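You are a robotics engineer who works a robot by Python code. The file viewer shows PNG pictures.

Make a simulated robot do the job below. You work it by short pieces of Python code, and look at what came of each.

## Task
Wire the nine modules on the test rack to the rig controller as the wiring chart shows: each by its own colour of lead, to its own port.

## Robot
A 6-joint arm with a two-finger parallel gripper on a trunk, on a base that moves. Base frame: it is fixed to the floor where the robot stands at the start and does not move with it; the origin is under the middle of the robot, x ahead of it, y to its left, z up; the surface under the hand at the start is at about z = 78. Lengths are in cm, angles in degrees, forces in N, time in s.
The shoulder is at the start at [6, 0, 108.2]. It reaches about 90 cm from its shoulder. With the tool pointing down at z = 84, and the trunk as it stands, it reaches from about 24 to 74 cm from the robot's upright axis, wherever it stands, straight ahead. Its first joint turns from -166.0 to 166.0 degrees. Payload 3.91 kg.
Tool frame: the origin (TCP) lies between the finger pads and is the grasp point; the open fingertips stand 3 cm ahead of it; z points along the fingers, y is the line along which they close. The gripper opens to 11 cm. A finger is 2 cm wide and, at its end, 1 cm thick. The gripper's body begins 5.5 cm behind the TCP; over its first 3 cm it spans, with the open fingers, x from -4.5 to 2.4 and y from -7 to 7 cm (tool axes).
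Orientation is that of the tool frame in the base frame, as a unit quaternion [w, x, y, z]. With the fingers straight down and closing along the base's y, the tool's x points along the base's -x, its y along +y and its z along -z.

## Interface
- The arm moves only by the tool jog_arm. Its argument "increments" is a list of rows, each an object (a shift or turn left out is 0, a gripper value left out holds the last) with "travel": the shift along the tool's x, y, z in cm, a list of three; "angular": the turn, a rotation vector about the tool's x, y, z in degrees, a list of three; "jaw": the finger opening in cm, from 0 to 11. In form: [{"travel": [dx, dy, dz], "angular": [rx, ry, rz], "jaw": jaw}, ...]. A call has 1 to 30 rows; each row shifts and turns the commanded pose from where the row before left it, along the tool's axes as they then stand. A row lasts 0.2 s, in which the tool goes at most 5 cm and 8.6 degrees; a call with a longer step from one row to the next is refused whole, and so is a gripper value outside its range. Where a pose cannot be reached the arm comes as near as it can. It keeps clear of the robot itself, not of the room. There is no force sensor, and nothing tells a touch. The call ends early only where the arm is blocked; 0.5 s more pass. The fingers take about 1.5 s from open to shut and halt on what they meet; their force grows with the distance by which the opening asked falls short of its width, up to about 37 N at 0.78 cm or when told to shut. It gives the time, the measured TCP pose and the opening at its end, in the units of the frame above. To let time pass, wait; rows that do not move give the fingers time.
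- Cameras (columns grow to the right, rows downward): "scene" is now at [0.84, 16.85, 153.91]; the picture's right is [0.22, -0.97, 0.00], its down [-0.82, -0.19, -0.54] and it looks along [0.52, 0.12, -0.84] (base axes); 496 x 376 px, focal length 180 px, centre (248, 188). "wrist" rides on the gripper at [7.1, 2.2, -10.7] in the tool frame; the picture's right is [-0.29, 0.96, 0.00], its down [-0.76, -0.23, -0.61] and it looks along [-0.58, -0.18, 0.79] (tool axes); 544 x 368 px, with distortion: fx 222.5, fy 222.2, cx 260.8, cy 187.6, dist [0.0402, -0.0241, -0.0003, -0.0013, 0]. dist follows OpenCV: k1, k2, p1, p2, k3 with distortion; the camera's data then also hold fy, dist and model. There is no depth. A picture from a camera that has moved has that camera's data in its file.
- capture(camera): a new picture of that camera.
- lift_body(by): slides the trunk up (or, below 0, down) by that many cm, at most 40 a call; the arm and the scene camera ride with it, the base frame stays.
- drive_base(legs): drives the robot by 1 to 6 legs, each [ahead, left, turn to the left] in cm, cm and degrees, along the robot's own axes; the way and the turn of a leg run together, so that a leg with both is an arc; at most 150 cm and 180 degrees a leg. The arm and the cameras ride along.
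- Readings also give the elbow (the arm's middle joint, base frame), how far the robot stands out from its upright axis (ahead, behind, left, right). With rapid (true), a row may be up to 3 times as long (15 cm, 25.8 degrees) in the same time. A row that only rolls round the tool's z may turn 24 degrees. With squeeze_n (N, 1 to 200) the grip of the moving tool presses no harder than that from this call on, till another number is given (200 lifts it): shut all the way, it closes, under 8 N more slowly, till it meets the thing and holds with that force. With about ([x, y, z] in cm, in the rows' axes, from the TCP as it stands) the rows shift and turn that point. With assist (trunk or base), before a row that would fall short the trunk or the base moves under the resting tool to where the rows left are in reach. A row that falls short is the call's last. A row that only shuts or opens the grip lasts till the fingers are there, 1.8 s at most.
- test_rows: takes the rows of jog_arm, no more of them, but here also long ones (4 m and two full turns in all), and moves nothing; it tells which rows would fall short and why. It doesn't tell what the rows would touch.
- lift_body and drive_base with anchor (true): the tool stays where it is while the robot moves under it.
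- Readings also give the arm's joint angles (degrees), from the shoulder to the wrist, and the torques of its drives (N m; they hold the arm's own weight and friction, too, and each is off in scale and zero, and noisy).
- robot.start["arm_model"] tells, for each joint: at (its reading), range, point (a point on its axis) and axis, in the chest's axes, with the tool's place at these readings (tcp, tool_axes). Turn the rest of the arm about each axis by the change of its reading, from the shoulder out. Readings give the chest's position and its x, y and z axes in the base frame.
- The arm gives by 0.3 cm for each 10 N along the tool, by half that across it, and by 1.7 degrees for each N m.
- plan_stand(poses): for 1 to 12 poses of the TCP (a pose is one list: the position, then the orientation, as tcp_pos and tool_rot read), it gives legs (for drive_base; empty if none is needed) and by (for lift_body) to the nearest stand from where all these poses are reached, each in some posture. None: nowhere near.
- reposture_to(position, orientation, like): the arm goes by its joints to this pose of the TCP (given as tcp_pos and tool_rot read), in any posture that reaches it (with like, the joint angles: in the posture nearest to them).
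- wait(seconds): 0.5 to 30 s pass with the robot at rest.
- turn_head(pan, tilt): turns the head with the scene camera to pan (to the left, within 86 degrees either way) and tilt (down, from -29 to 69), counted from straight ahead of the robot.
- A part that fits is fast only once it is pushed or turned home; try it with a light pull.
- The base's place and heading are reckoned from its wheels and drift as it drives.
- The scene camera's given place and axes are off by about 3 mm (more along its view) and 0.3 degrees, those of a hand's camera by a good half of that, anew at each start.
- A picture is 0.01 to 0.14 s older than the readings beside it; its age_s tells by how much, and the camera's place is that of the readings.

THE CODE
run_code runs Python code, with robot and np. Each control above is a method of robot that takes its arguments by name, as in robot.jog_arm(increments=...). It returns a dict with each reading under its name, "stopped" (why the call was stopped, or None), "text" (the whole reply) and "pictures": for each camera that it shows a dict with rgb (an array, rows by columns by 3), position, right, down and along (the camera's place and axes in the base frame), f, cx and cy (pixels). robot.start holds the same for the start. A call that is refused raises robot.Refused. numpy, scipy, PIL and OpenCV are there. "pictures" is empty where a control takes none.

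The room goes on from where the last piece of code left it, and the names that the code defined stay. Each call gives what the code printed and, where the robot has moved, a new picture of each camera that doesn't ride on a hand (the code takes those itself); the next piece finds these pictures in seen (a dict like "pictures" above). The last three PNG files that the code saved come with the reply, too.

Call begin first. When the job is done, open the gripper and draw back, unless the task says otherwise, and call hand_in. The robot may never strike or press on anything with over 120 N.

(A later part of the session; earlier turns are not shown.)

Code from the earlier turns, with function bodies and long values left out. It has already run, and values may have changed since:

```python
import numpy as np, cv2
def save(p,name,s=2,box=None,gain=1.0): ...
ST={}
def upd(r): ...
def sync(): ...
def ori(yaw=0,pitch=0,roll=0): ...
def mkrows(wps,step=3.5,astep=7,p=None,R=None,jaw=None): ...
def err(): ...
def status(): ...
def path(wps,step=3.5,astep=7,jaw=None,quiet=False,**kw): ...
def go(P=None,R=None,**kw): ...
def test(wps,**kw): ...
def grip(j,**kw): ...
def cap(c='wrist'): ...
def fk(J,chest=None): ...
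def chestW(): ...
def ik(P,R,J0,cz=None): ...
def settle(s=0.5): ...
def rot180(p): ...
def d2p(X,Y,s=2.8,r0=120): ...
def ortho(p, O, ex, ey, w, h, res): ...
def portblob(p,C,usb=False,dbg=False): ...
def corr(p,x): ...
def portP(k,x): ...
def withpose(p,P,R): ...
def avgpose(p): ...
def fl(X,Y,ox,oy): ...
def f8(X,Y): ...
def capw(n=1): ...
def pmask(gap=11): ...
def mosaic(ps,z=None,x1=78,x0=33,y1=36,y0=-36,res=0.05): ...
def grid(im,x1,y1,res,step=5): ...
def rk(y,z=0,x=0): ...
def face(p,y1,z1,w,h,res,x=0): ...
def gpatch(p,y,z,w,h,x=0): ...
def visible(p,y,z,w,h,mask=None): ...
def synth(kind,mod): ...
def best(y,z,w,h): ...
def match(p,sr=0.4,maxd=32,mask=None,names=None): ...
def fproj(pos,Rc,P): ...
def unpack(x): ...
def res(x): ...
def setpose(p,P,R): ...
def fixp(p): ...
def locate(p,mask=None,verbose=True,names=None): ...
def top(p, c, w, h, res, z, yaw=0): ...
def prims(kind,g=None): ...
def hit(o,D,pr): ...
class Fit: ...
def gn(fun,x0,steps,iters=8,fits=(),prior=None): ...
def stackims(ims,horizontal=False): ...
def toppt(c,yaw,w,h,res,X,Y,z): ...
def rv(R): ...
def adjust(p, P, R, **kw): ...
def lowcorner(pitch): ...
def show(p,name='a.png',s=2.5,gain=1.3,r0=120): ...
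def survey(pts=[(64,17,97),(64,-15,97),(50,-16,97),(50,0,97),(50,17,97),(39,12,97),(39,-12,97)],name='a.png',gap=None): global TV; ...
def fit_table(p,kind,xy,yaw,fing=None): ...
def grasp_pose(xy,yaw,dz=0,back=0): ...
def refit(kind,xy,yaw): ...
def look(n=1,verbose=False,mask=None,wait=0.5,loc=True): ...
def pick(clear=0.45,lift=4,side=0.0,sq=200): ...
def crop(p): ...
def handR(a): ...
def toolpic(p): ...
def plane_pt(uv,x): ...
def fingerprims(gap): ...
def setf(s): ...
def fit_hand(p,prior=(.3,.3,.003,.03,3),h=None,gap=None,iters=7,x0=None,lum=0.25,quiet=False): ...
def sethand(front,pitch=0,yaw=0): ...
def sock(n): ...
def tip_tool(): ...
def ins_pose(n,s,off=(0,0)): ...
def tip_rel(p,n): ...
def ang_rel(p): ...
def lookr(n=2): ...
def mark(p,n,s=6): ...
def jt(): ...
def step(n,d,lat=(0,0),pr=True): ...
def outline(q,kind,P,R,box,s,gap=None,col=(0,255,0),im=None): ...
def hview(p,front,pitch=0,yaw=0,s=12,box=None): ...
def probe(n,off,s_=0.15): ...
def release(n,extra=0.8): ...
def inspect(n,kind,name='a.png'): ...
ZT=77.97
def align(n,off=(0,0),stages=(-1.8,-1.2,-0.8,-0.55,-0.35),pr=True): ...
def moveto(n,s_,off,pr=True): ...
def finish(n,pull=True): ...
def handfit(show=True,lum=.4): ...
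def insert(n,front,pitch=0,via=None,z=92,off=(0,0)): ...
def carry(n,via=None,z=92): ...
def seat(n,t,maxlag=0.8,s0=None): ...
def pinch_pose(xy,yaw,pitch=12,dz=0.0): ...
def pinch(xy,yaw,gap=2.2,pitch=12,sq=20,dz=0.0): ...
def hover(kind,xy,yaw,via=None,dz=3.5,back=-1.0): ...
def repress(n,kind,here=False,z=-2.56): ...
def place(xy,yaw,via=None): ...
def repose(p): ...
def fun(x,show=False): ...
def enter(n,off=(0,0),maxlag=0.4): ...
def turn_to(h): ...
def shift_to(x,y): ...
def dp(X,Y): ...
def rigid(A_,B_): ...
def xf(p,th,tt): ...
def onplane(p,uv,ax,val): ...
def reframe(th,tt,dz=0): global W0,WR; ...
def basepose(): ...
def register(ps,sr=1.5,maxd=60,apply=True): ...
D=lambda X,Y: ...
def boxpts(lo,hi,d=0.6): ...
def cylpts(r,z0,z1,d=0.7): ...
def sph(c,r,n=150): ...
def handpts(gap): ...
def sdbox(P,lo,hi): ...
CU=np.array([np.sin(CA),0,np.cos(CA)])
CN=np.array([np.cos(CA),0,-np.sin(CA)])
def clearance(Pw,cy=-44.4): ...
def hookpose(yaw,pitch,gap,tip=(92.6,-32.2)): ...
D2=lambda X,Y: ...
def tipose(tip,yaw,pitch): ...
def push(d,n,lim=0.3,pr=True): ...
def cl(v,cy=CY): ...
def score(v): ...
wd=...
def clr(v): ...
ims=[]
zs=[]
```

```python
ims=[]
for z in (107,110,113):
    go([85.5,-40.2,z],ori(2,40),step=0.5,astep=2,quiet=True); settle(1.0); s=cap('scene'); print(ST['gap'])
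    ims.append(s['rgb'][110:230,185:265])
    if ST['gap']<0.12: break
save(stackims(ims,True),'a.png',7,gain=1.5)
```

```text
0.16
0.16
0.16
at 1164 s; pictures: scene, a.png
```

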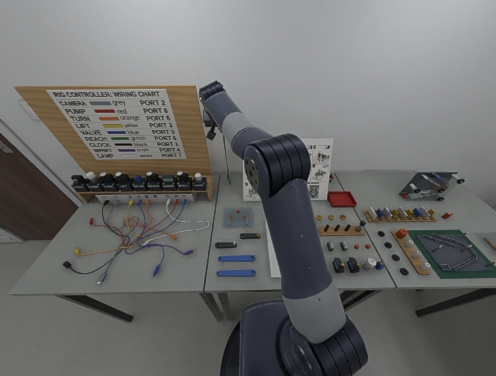

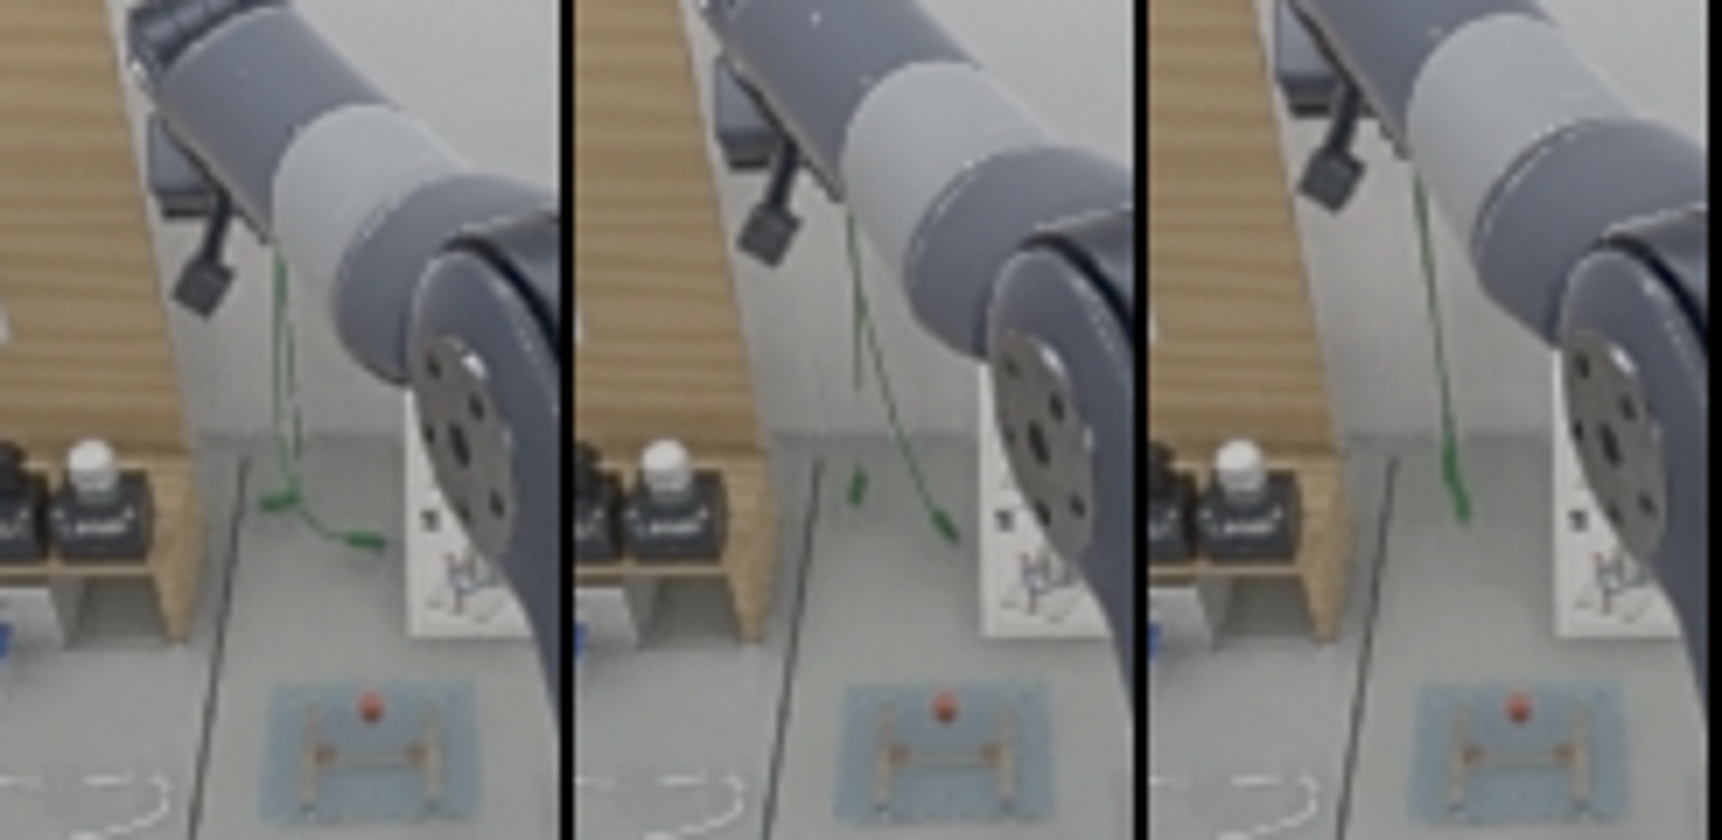

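```python
R=ori(2,40)
wps=[([85,-40.2,117],R),([74,-37.5,117],R),([69,-32,117],R),([69,-26,117],R)]
print(test(wps)['text'])
for w in wps[:2]: print(clr(list(w[0])+[2,40,.3]))
path(wps,step=0.9,astep=2); settle(1.5); s=cap('scene'); print(ST['gap'])
save(s['rgb'][90:290,90:280],'a.png',5,gain=1.4)
```

```text
every row is in reach
every row is in reach
{'board': 4.0, 'shelf': 28.6, 'lamp': 24.7, 'bulb': 21.8, 'wall': 11.9, 'card': 10.8}
{'board': 10.4, 'shelf': 28.1, 'lamp': 23.4, 'bulb': 19.8, 'wall': 22.9, 'card': 18.4}
t 1172.6 p [ 68.86 -26.04 117.19] err [-0.14 -0.04  0.19] [-0.2  0.2 -0.2] gap 0.19 J [-48.6, 36.3, 0.0, 45.3, -29.2, 70.9, 48.8] stop None
0.19
at 1174 s; pictures: scene, a.png
```

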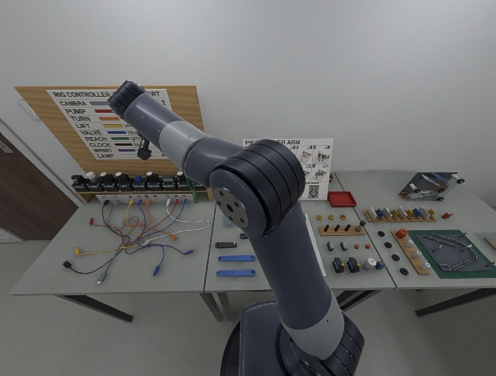

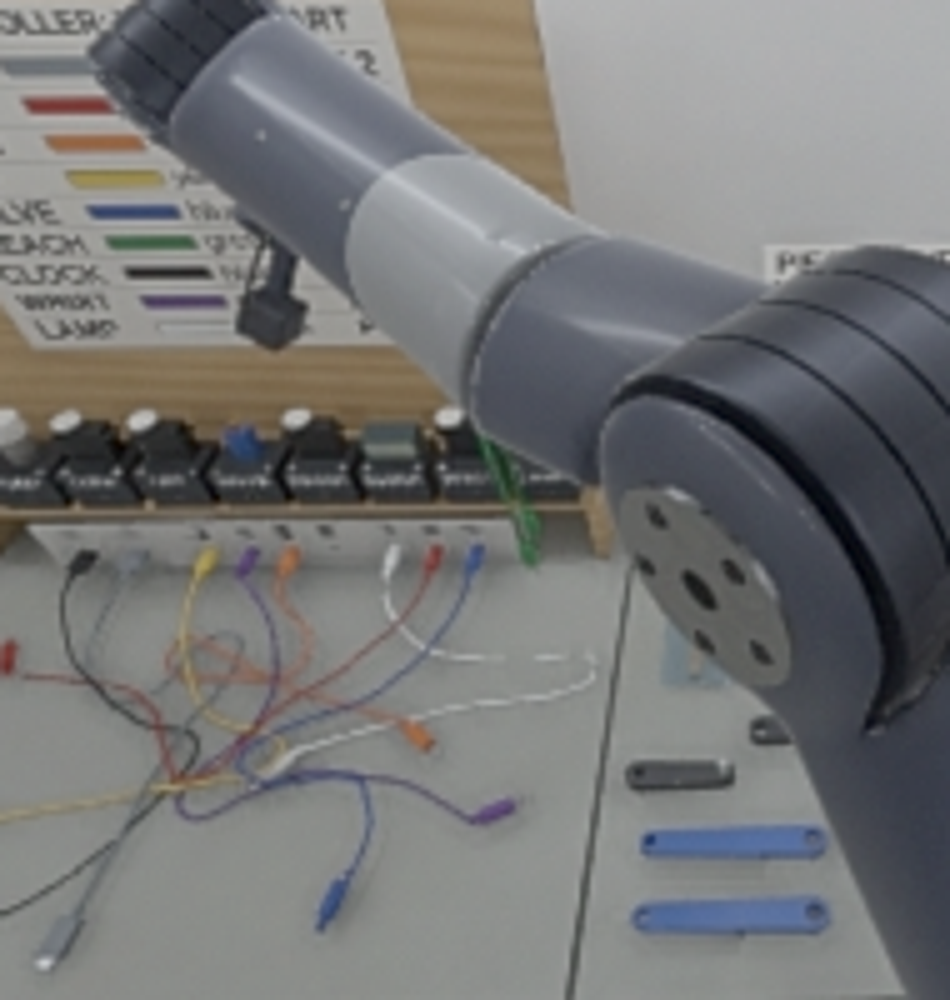

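```python
R=ori(2,40)
wps=[([68.5,-26,113],R),([66,-25.8,110],R),([57,-25,99],R),([47,-24,86],R),([45,-24,82],R)]
print(test(wps)['text'])
path(wps[:3],step=0.8,astep=2); s1=cap('scene'); p1=look(1,loc=False)
save(stackims([cv2.resize(s1['rgb'][150:290,130:280],None,fx=368/140,fy=368/140)[:368],p1['rgb'][::-1,::-1]],True),'a.png',2,gain=1.4)
```

```text
every row is in reach
every row is in reach
t 1181.3 p [ 56.98 -25.07  99.09] err [-0.02 -0.07  0.09] [-0.2  0.2 -0.1] gap 0.19 J [-60.4, 33.3, 0.0, 82.0, -44.7, 50.4, 82.8] stop None
at 1182 s; pictures: scene, a.png
```

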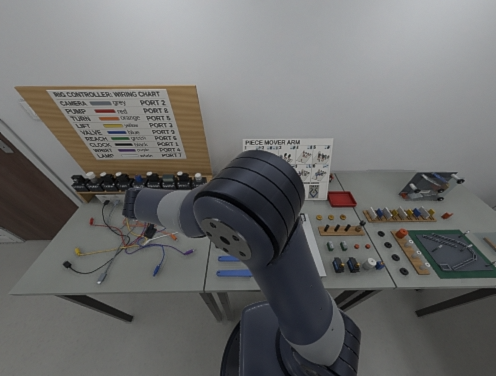

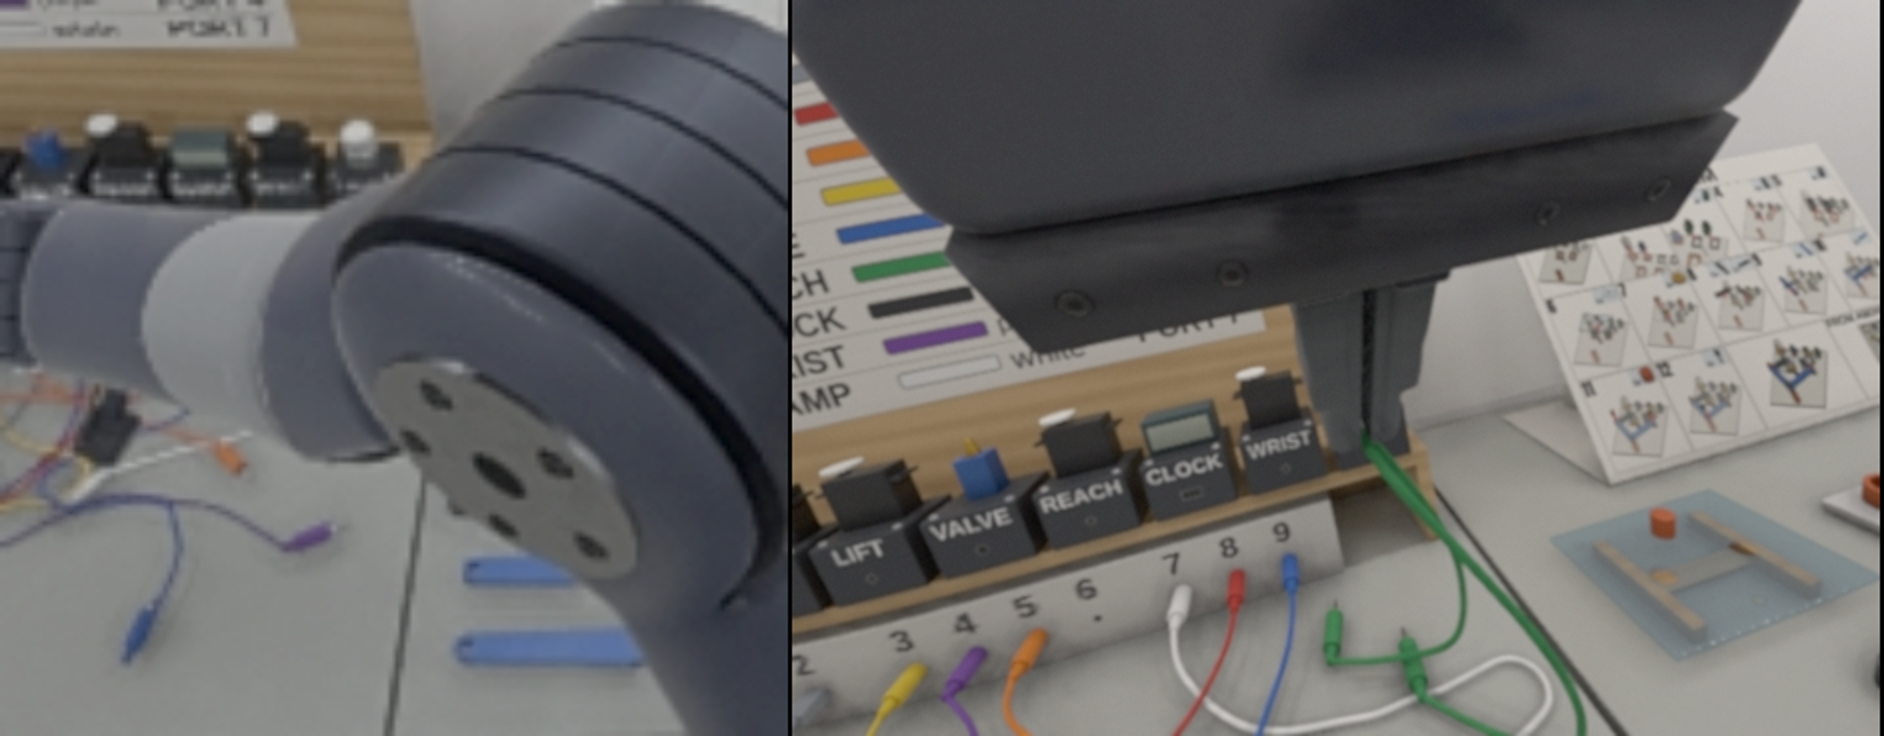

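```python
path([([47,-23.5,86],R),([45,-23,82.3],R)],step=0.8,astep=2)
grip(2.0); settle(0.5)
go([45,-23,88],step=1,quiet=True); go([47,-25,100],ori(0,15),step=2)
p=look(2,loc=False); save(p['rgb'][::-1,::-1],'a.png',2.2,gain=1.4)
```

```text
t 1190.8 p [ 44.9  -22.96  82.63] err [-0.1   0.04  0.33] [-0.2  0.2 -0.1] gap 0.17 J [-75.5, 48.0, 0.0, 93.2, -61.3, 44.3, 120.8] stop None
t 1195.5 p [ 46.99 -25.1  100.08] err [-0.01 -0.1   0.08] [0.  0.2 0.2] gap 2.0 J [-62.8, 28.4, 0.0, 79.7, -14.4, 65.3, 67.3] stop None
at 1196 s; pictures: scene, a.png
```

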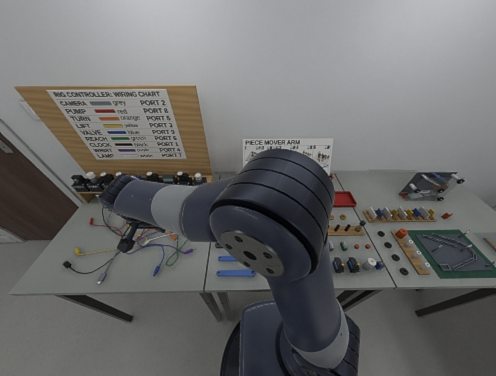

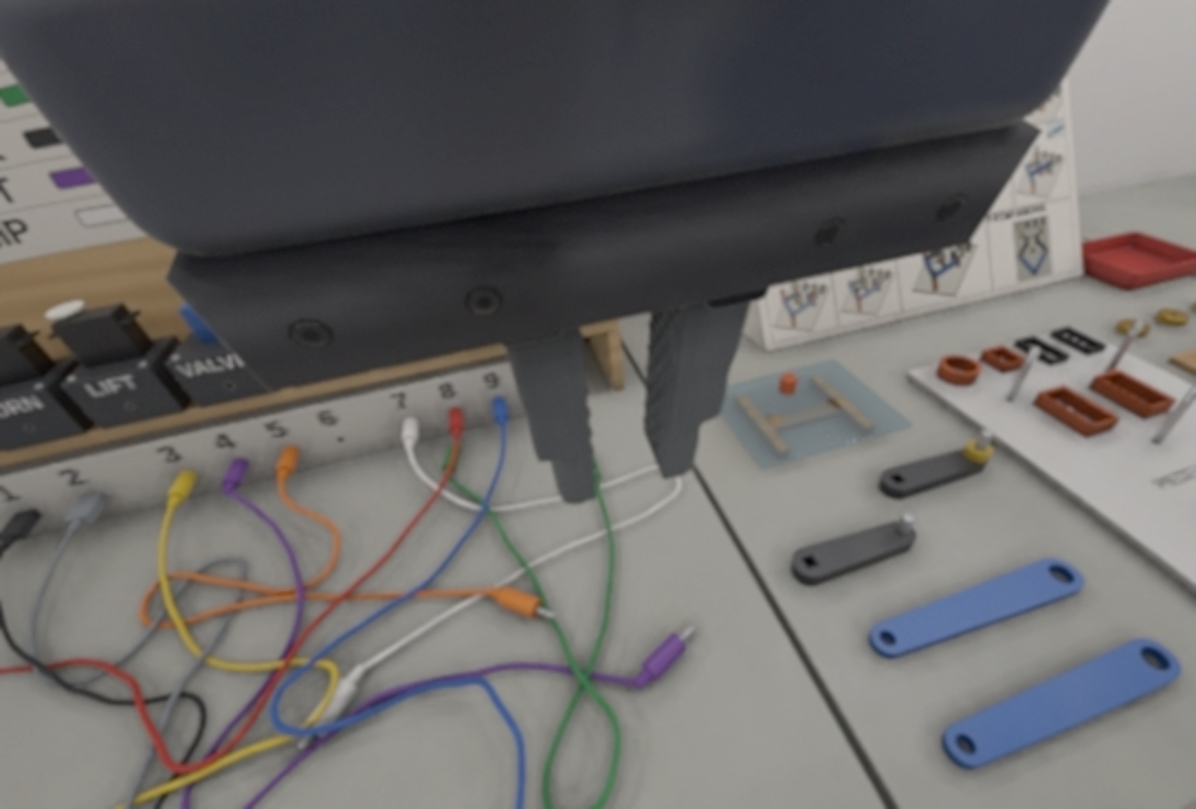

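```python
print(CN,CU)
grip(0,squeeze_n=200)
wps=[([55,-45,104],ori(0,35)),([66,-90,104],ori(0,45))]
print(test(wps)['text'])
path(wps,step=3)
p=look(2,loc=False); save(p['rgb'][::-1,::-1],'a.png',2.2,gain=1.4)
```

```text
[ 0.89879405  0.         -0.43837115] [0.43837115 0.         0.89879405]
every row is in reach
every row is in reach
t 1202.6 p [ 65.98 -89.97 103.8 ] err [-0.02  0.03 -0.2 ] [0.4 0.1 0.2] gap 0.03 J [37.2, 20.8, 0.0, 93.6, 46.7, 37.2, -68.9] stop None
at 1203 s; pictures: scene, a.png
```

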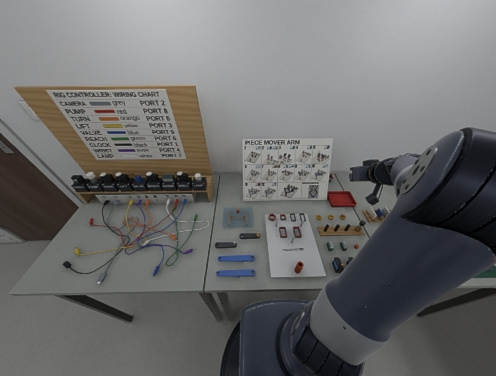

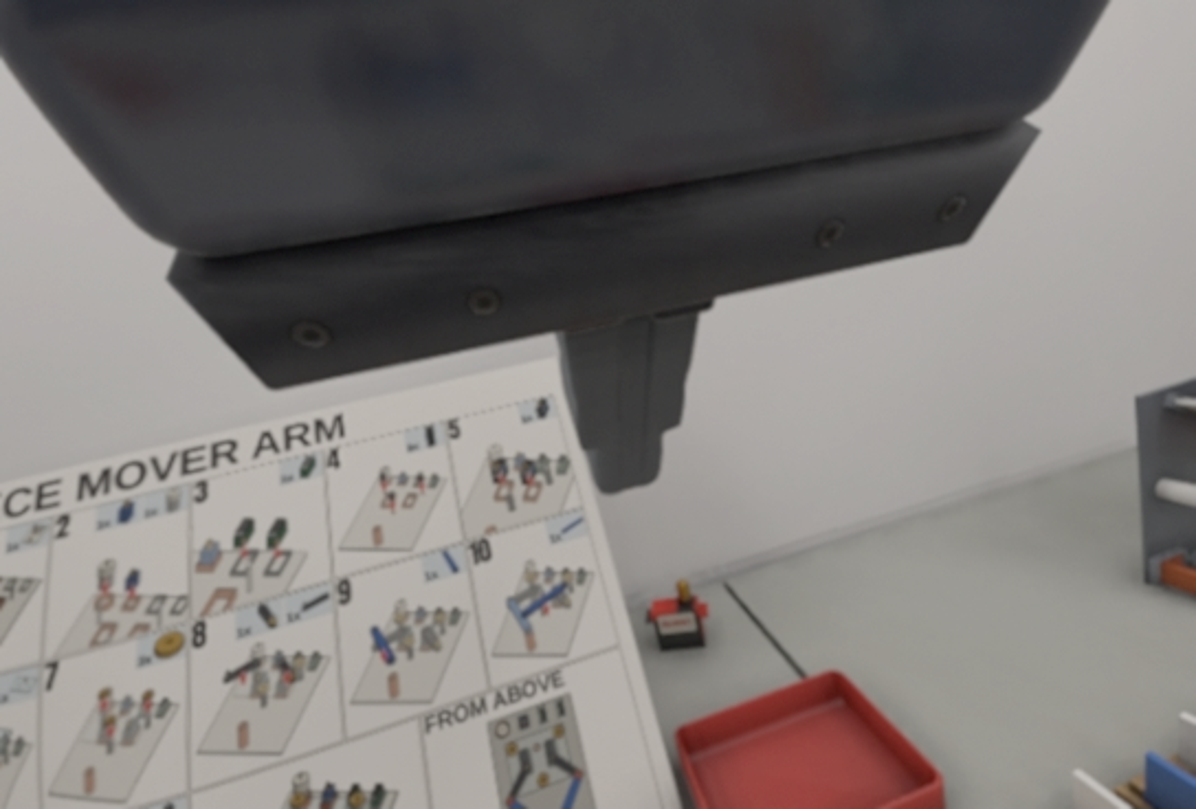

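```python
O=np.array([76,-75,78.])+CU*33
im=ortho(p,O,[0,-1,0],-CU,22,33,0.04)
g=im.mean(2)
for row in (200,400,600):
    pr=g[row-10:row+10].mean(0); d=np.abs(np.diff(cv2.GaussianBlur(pr[None],(0,0),2)[0])); 
    i=300+np.argmax(d[300:480]); print(row,-75-i*0.04)
save(im,'a.png',1,gain=1.4)
P,R=tipose([85.4,-93.2,94.6],0,50)
print(test([(P-R[:,2]*6,R),(P,R)])['text'])
go(P-R[:,2]*5,R,step=2); p=look(2,loc=False); save(p['rgb'][::-1,::-1],'b.png',2,gain=1.4)
```

```text
200 -89.8
400 -89.96000000000001
600 -90.04
every row is in reach
every row is in reach
t 1205.3 p [ 79.4  -93.18  99.72] err [ 0.13  0.02 -0.02] [ 0.3 -0.   0.3] gap 0.03 J [31.7, 41.3, 0.0, 72.6, 52.0, 31.9, -69.5] stop None
at 1206 s; pictures: scene, a.png, b.png
```

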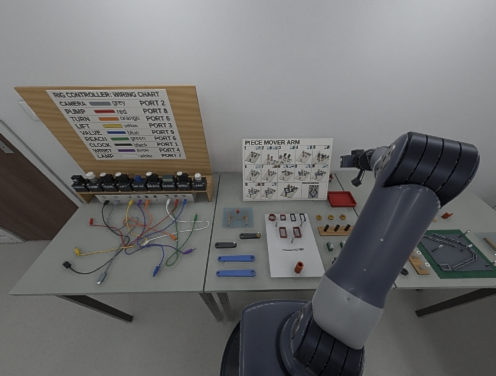

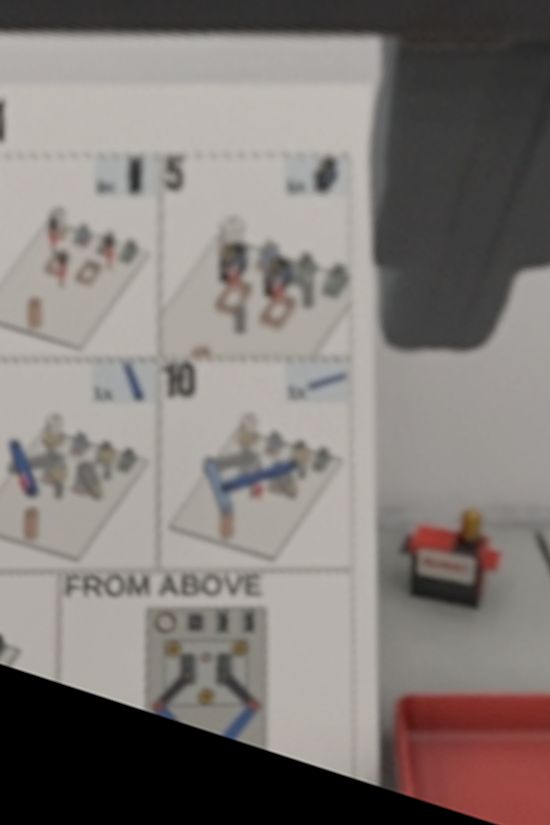

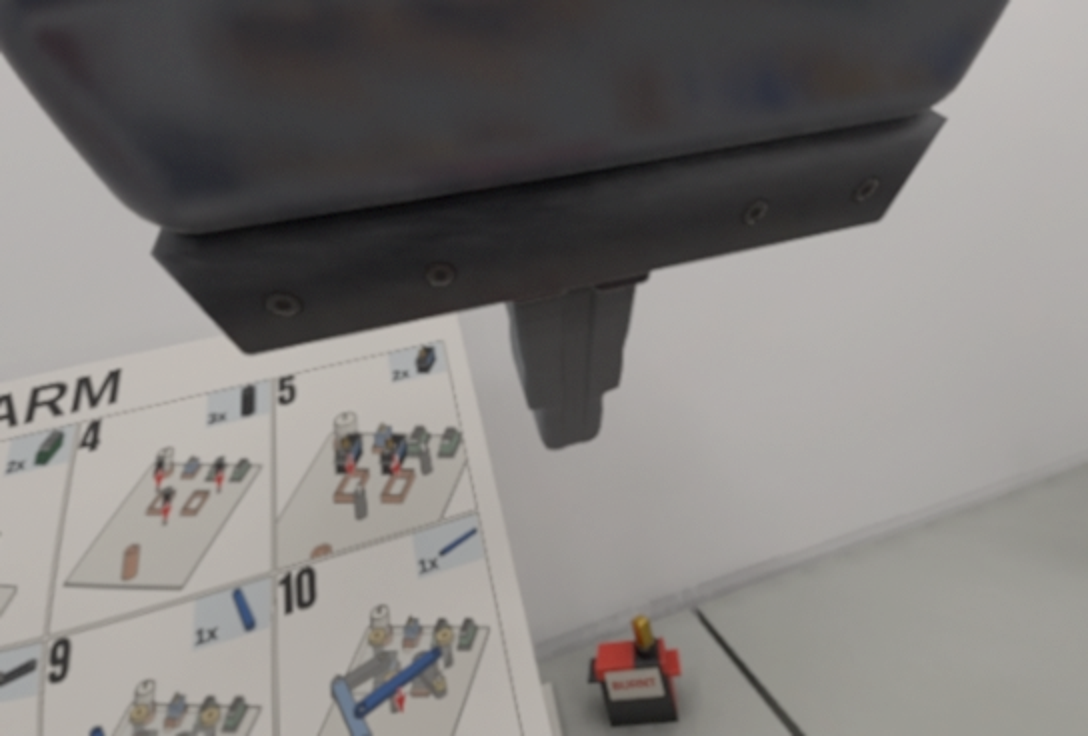

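```python
go(P,R,step=1,quiet=True)
p=push([0,6.5,0],6)
s=cap('scene')
save(p['rgb'][::-1,::-1],'b.png',2,gain=1.4); save(s['rgb'][120:230,200:380],'a.png',5,gain=1.3)
```

```text
[ 83.23 -92.07  96.61] lag [-0.07  0.01 -0.1 ] [0.01 0.02]
[ 83.09 -91.05  96.53] lag [ 0.06  0.08 -0.02] [-0.01  0.05]
[ 83.1  -89.91  96.66] lag [ 0.06  0.02 -0.15] [-0.02  0.01]
[ 83.01 -88.77  96.58] lag [ 0.15 -0.03 -0.07] [-0.1   0.06]
[ 83.02 -87.59  96.53] lag [ 0.14 -0.14 -0.02] [-0.08  0.  ]
[ 83.1  -86.55  96.57] lag [ 0.05 -0.09 -0.06] [-0.11  0.03]
at 1220 s; pictures: scene, b.png, a.png
```

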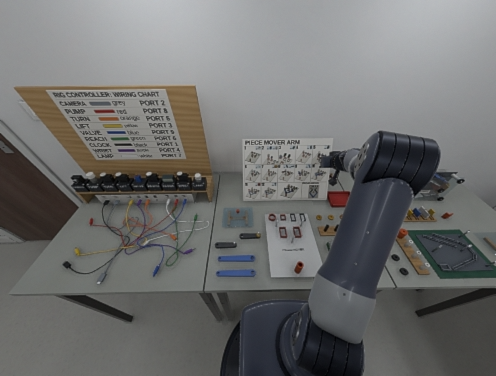

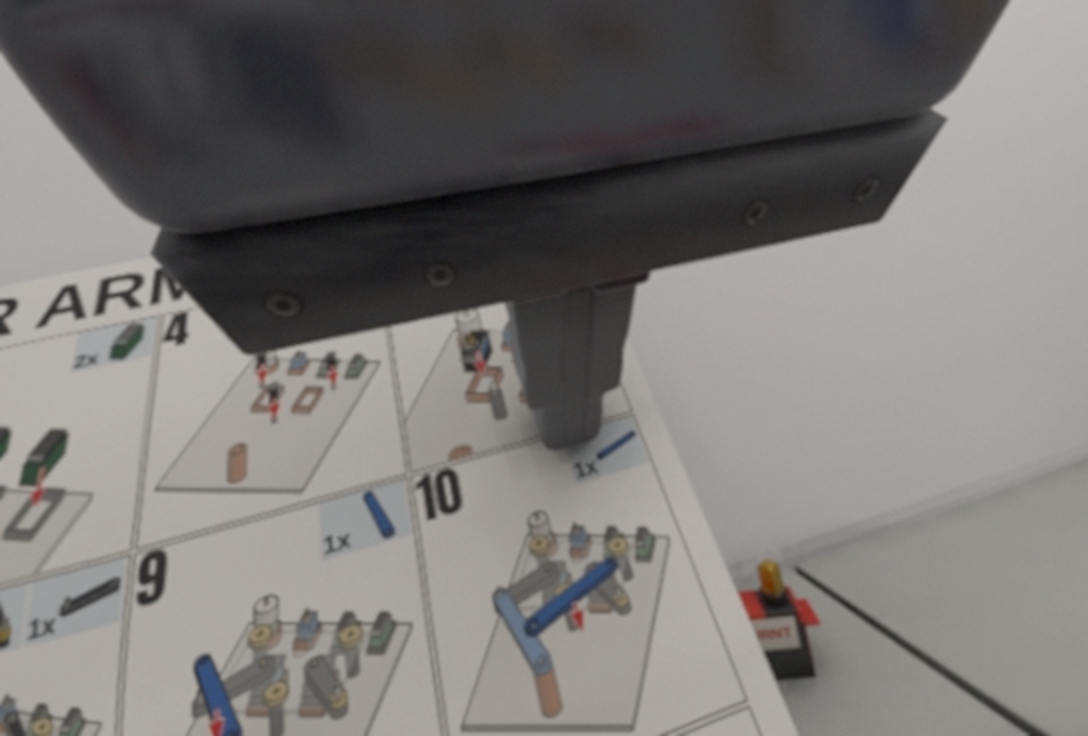

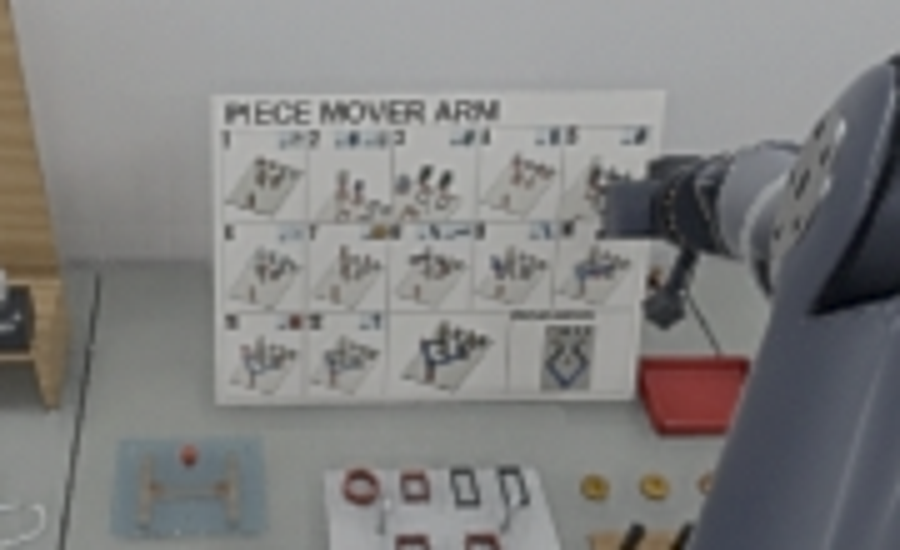

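```python
pA=p
go(P-R[:,2]*2+[0,6.5,0],R,step=1,quiet=True); pB=look(2,loc=False)
go(P-R[:,2]*2,R,step=1.5,quiet=True); pC=look(2,loc=False)
def planefit(pa,pb,O0,w,h):
    best=[]
    for d in np.arange(-1,3.5,0.1):
        O=O0+CN*d
        a=ortho(pa,O,[0,-1,0],-CU,w,h,0.05).mean(2); b=ortho(pb,O,[0,-1,0],-CU,w,h,0.05).mean(2)
        a=a-cv2.GaussianBlur(a,(0,0),10); b=b-cv2.GaussianBlur(b,(0,0),10)
        best.append(((a*b).sum()/np.sqrt((a*a).sum()*(b*b).sum()),d))
    return max(best)
for y0,u in ((-76,20),(-70,22),(-80,17)):
    print(y0,u,planefit(pB,pC,np.array([76,y0,78.])+CU*u,6,5))
save(stackims([ortho(q,np.array([76,-68,78.])+CU*28,[0,-1,0],-CU,26,20,0.04) for q in (pB,pC)],True),'a.png',1,gain=1.4)
```

```text
-76 20 (np.float64(0.9341056829641481), np.float64(1.2999999999999994))
-70 22 (np.float64(0.3262338911822947), np.float64(1.5999999999999996))
-80 17 (np.float64(0.5072502910732953), np.float64(1.0999999999999996))
at 1223 s; pictures: scene, a.png
```

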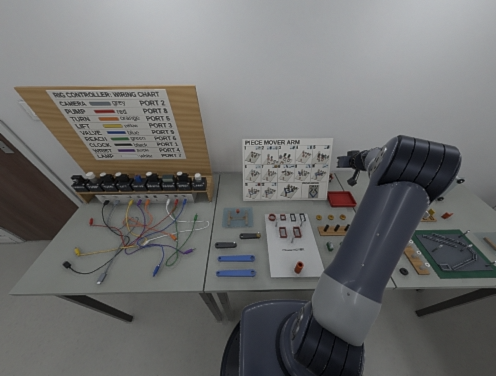

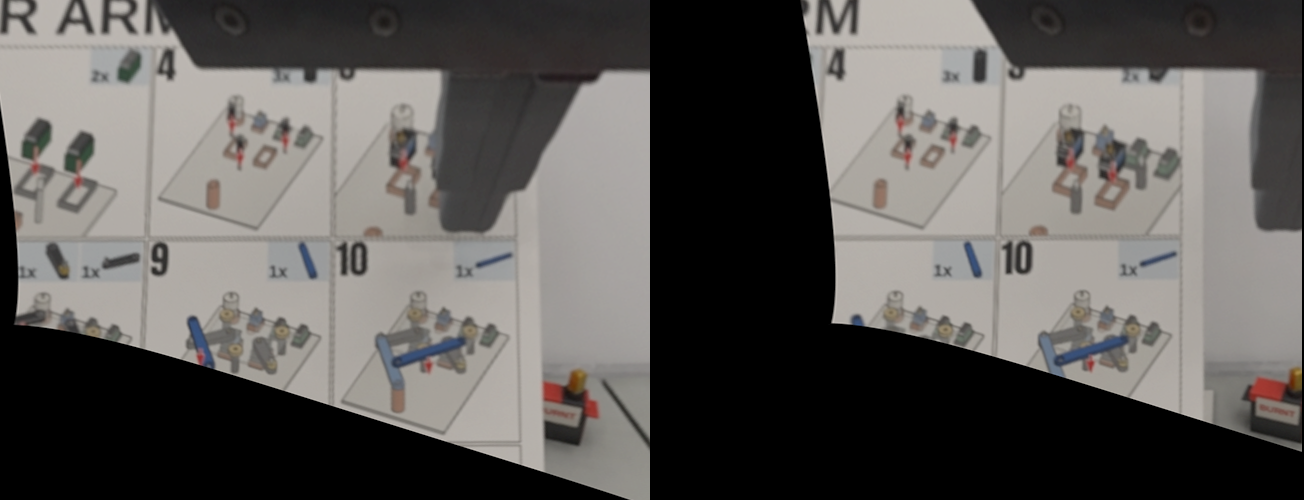

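```python
P,R=tipose([86.6,-92.9,93.4],0,50)
go(P,R,step=1,quiet=True)
p=push([0,6.0,0],6)
s=cap('scene')
save(p['rgb'][::-1,::-1],'b.png',2,gain=1.4); save(s['rgb'][120:230,200:380],'a.png',5,gain=1.3)
```

```text
[ 84.2  -91.84  95.38] lag [ 0.03  0.04 -0.04] [-0.06  0.04]
[ 84.24 -90.77  95.26] lag [-0.01 -0.03  0.08] [-0.14  0.28]
[ 84.33 -89.77  95.2 ] lag [-0.1  -0.03  0.13] [-0.07  0.19]
[ 84.32 -88.74  95.3 ] lag [-0.09 -0.05  0.04] [-0.17  0.19]
[ 84.42 -87.85  95.4 ] lag [-0.19  0.05 -0.06] [-0.11  0.19]
[ 84.2  -86.79  95.41] lag [ 0.03 -0.01 -0.07] [-0.18  0.22]
at 1235 s; pictures: scene, b.png, a.png
```

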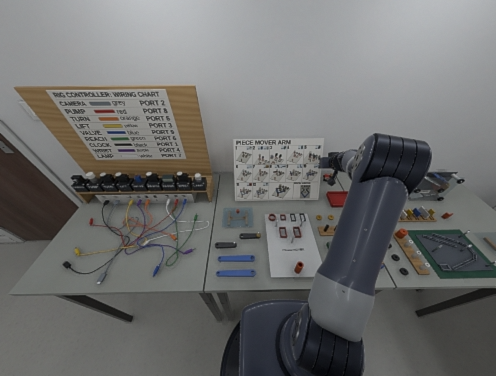

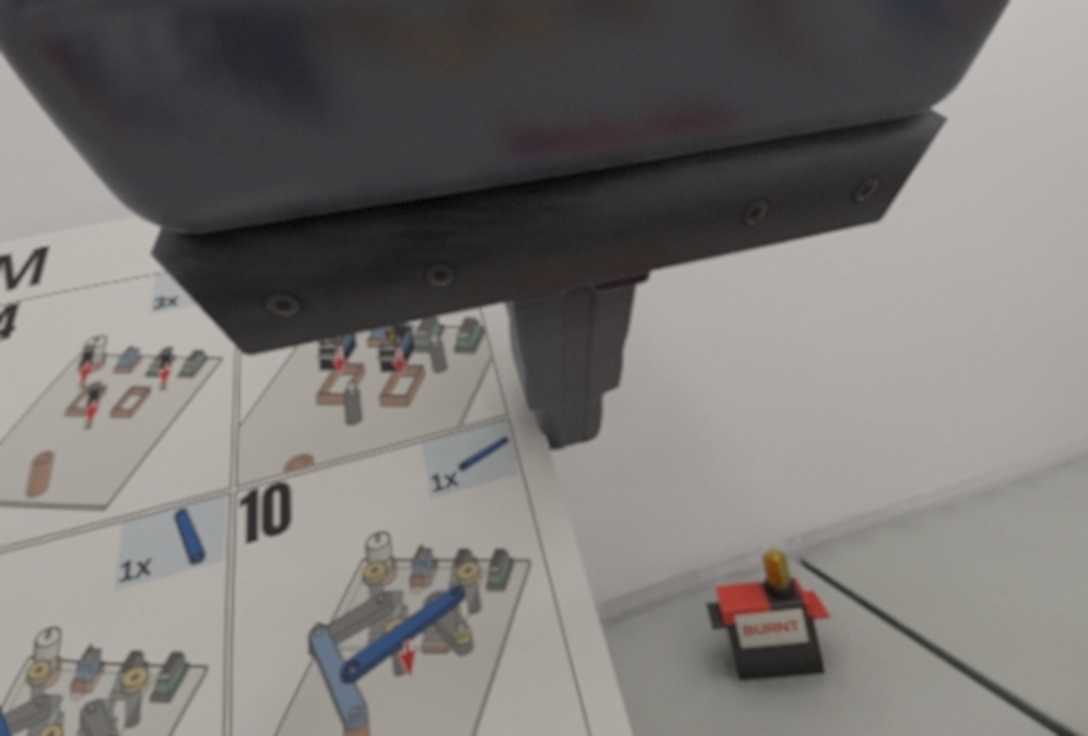

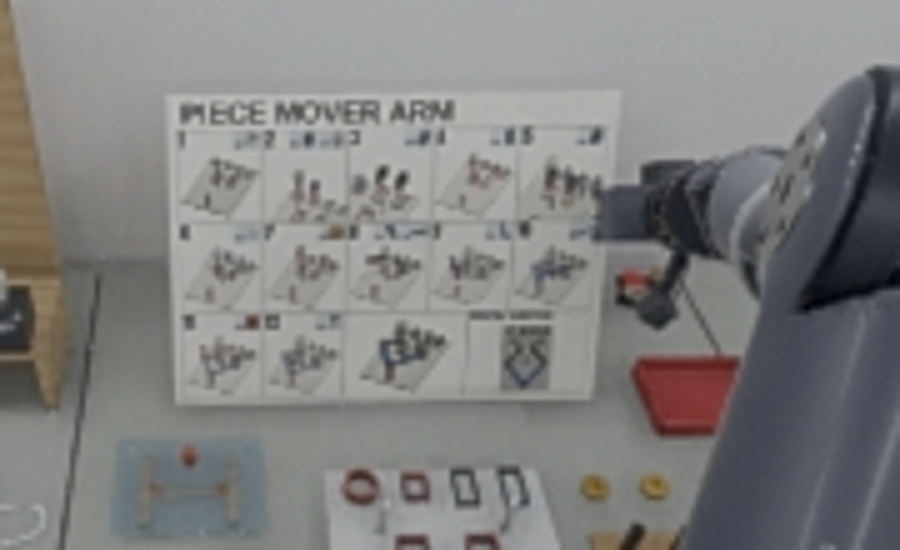

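```python
p=push([0,5.5,0],5)
go(ST['cp']+[0,-1.5,0],step=0.5,quiet=True); go(ST['cp']-R[:,2]*7,step=1.5,quiet=True)
go([68,-97,100],ori(0,20),step=2)
s=cap('scene'); p=look(2,loc=False)
im=grid(ortho(s,[98,-25,ZT],[0,-1,0],[-1,0,0],85,40,0.08),98,-25,0.08)
save(im,'a.png',1.5,gain=1.3)
save(grid(ortho(p,[88,-76,ZT],[0,-1,0],[-1,0,0],32,22,0.04),88,-76,0.04),'b.png',1.3,gain=1.4)
```

```text
[ 84.31 -85.66  95.47] lag [-0.12 -0.03 -0.05] [-0.03 -0.04]
[ 84.29 -84.54  95.32] lag [-0.1  -0.05  0.1 ] [-0.09 -0.02]
[ 84.32 -83.55  95.25] lag [-0.12  0.06  0.17] [-0.1  -0.07]
[ 84.25 -82.34  95.38] lag [-0.05 -0.05  0.03] [-0.05 -0.02]
[ 84.35 -81.26  95.35] lag [-0.15 -0.03  0.07] [-0.1  -0.11]
t 1248.9 p [ 68.01 -96.92  99.86] err [ 0.01  0.08 -0.14] [ 0.2 -0.4  0.1] gap 0.03 J [36.8, 36.9, 0.0, 68.1, 14.4, 59.6, -43.1] stop None
at 1249 s; pictures: scene, a.png, b.png
```

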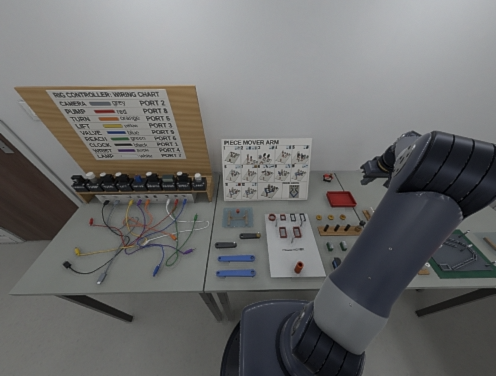

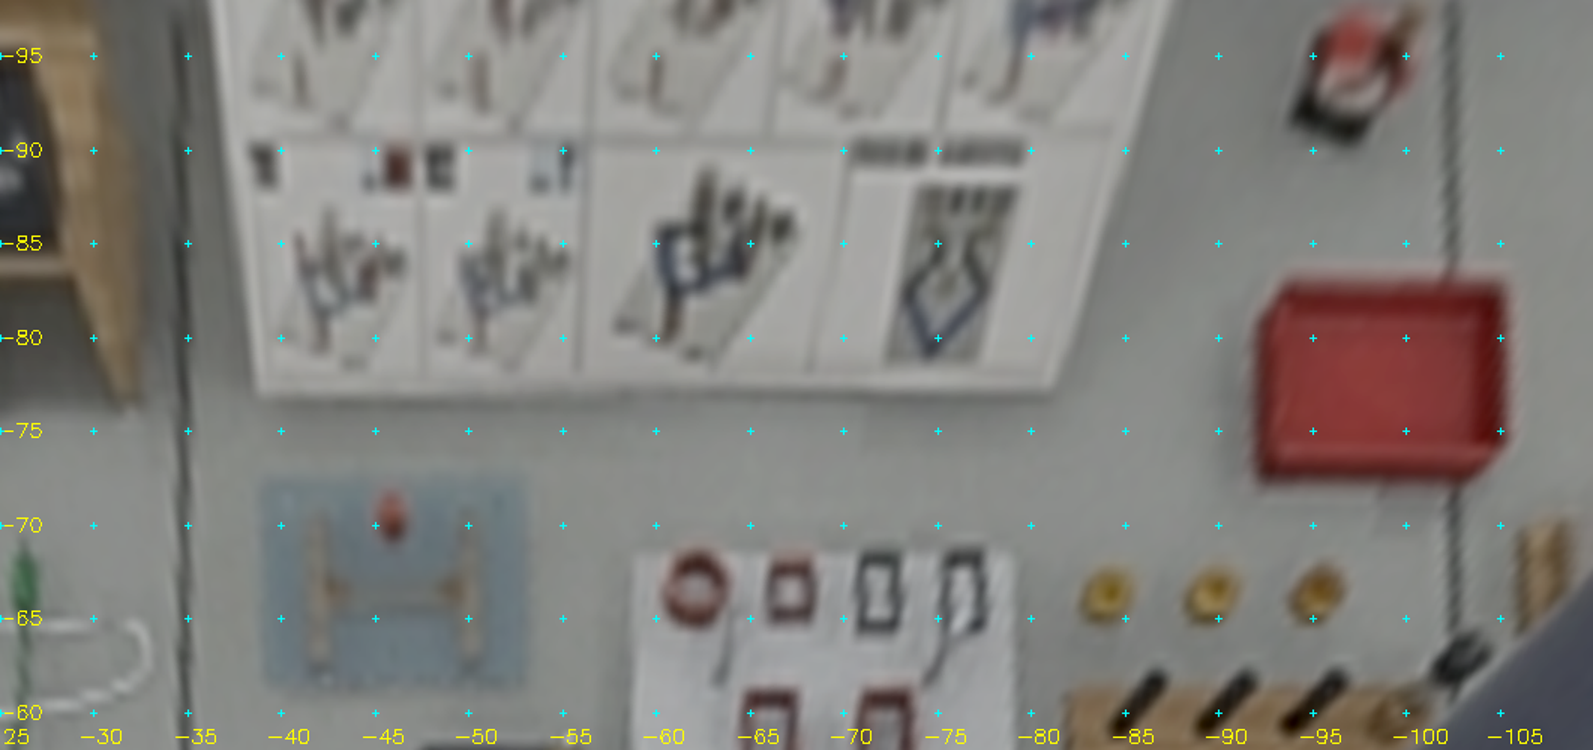

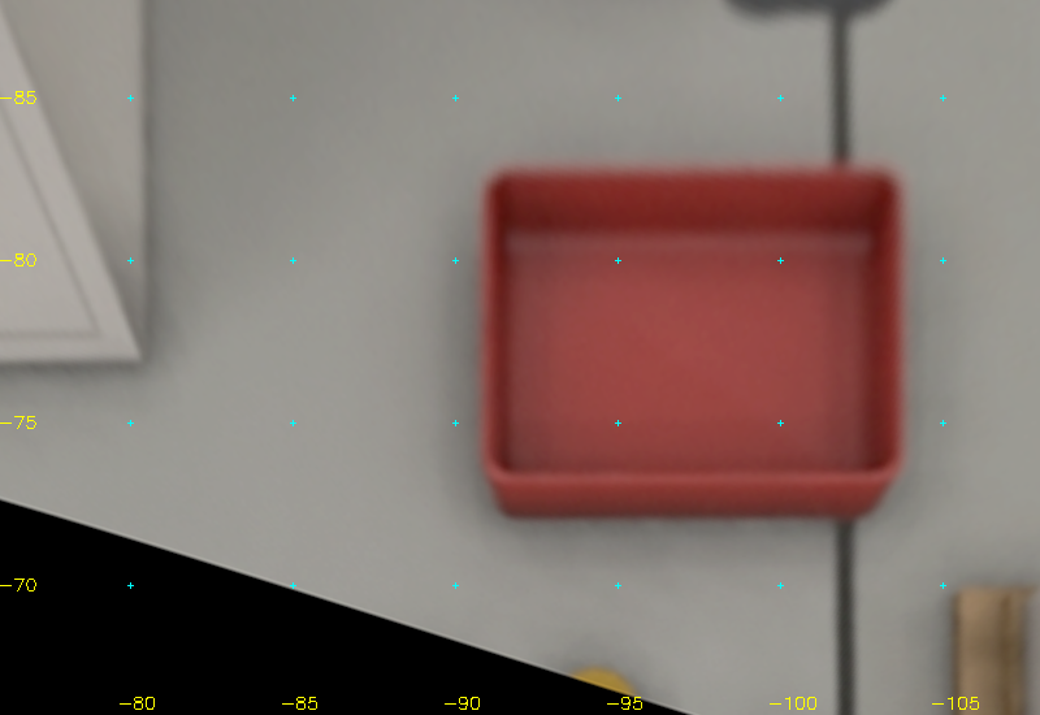

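```python
P,R=tipose([76.7,-95.0,79.5],0,20)
path([(P+[0,0,6],R)],step=2,quiet=True); go(P,R,step=0.8,quiet=True)
p=push([0,6.5,0],5)
go(ST['cp']+[0,-1.2,0],step=0.5,quiet=True); go(ST['cp']+[-1,0,7],step=1,quiet=True)
go([68,-95,100],ori(0,20),step=2); p=look(2,loc=False)
save(grid(ortho(p,[88,-76,ZT],[0,-1,0],[-1,0,0],32,22,0.04),88,-76,0.04),'b.png',1.3,gain=1.4)
```

```text
[ 75.61 -93.58  82.37] lag [-0.    0.02 -0.07] [-0.07 -0.03]
[ 75.58 -92.27  82.31] lag [ 0.03  0.01 -0.01] [-0.07 -0.01]
[ 75.55 -91.04  82.29] lag [0.06 0.09 0.01] [-0.06 -0.06]
[ 75.64 -89.52  82.32] lag [-0.03 -0.13 -0.02] [-0.02  0.02]
[ 75.56 -88.3   82.42] lag [ 0.05 -0.06 -0.12] [-0.03 -0.04]
t 1268.9 p [ 67.92 -94.82  99.95] err [-0.08  0.18 -0.05] [ 0.3 -0.2 -0. ] gap 0.03 J [35.1, 35.1, 0.0, 70.9, 14.0, 58.4, -41.5] stop None
at 1269 s; pictures: scene, b.png
```

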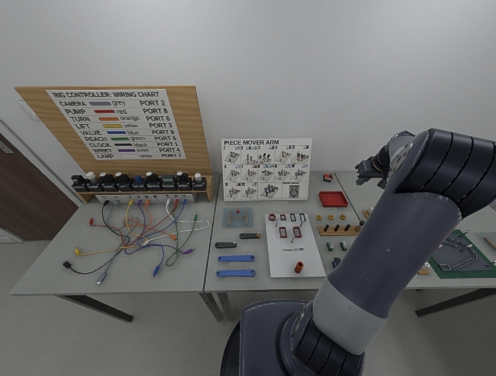

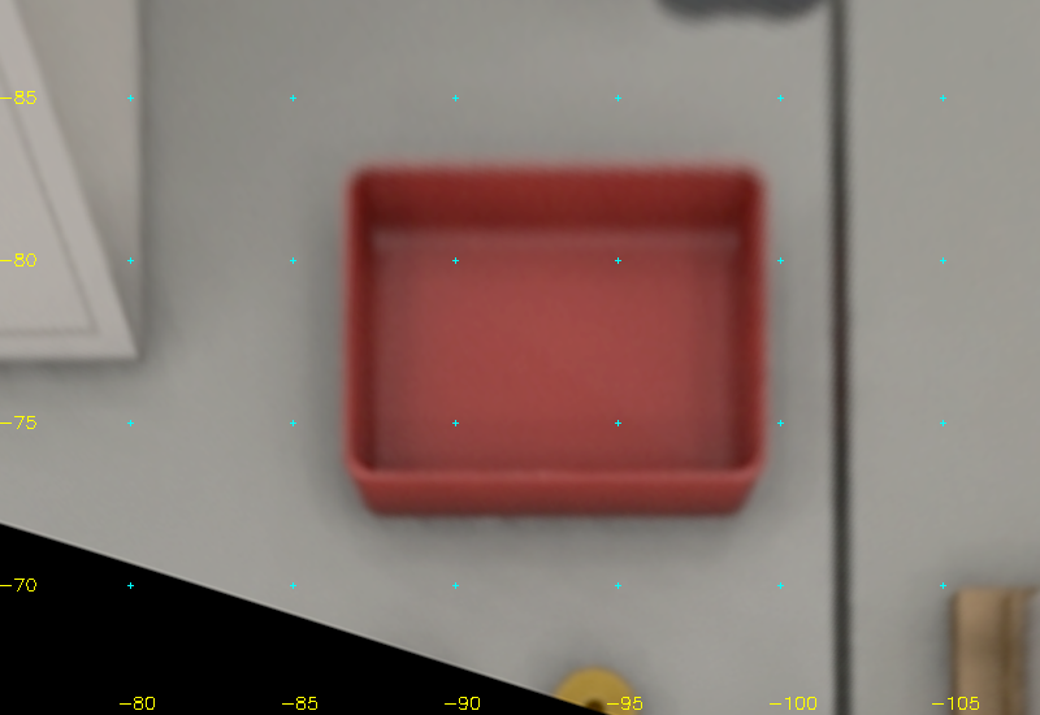

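```python
go([55,-66,105],ori(0,25),step=3)
print(basepose())
```

```text
t 1272.7 p [ 54.82 -65.74 105.09] err [-0.18  0.26  0.09] [ 0.2  0.4 -0.1] gap 0.03 J [-0.4, -3.7, 0.0, 110.2, 0.3, 48.8, -0.3] stop None
(14.8, -65.5, -0.6)
at 1273 s; pictures: scene
```

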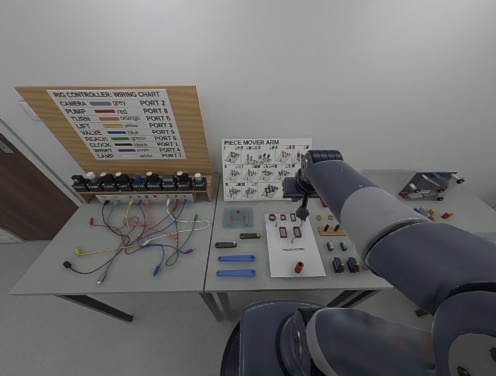

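```python
shift_to(0.0,-65.3); print(basepose())
shift_to(0.0,0.0); print(basepose())
go([58,0,112],ori(0,25),step=3,quiet=True)
ch=ST['r']; print({k:v for k,v in ch.items() if 'chest' in k})
```

```text
(-0.1, -65.6, -0.8)
(-0.7, -0.4, -0.6)
{'chest position': [-11.64, 11.88, 99.98], 'chest axes': [[0.998, -0.0632, -0.0007], [0.0632, 0.998, -0.0005], [0.0007, 0.0004, 1.0]]}
at 1280 s; pictures: scene
```

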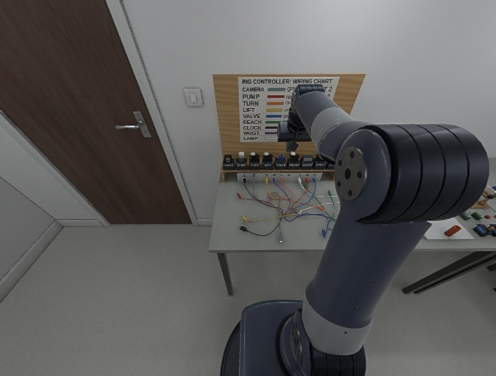

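```python
r=upd(robot.lift_body(by=86.5-ST['r']['chest position'][2])); sync(); status()
GV=[]
for P,pt in (((62,14,97),35),((64,0,95),40),((62,-14,97),35)):
    go(P,ori(0,pt),jaw=7,quiet=True); GV.append(look(2,loc=False))
GV=register(GV); GV=register(GV,sr=0.5); GV=register(GV,sr=0.5); print(basepose())
save(GV[1]['rgb'][::-1,::-1],'b.png',2,gain=1.3)
```

```text
t 1282.3 p [57.93  0.04 98.74] err [0. 0. 0.] [0. 0. 0.] gap 0.03 J [-0.9, 21.5, 0.0, 70.8, -0.5, 62.4, 0.4] stop None
register [ 0.014  0.981 -0.009  0.131] n [30, 30, 24] px 0.43
register [ 0.003  0.021 -0.001 -0.015] n [28, 33, 23] px 0.42
register [ 0. -0. -0.  0.] n [28, 33, 23] px 0.43
(-0.7, 0.6, -0.5)
at 1288 s; pictures: scene, b.png
```

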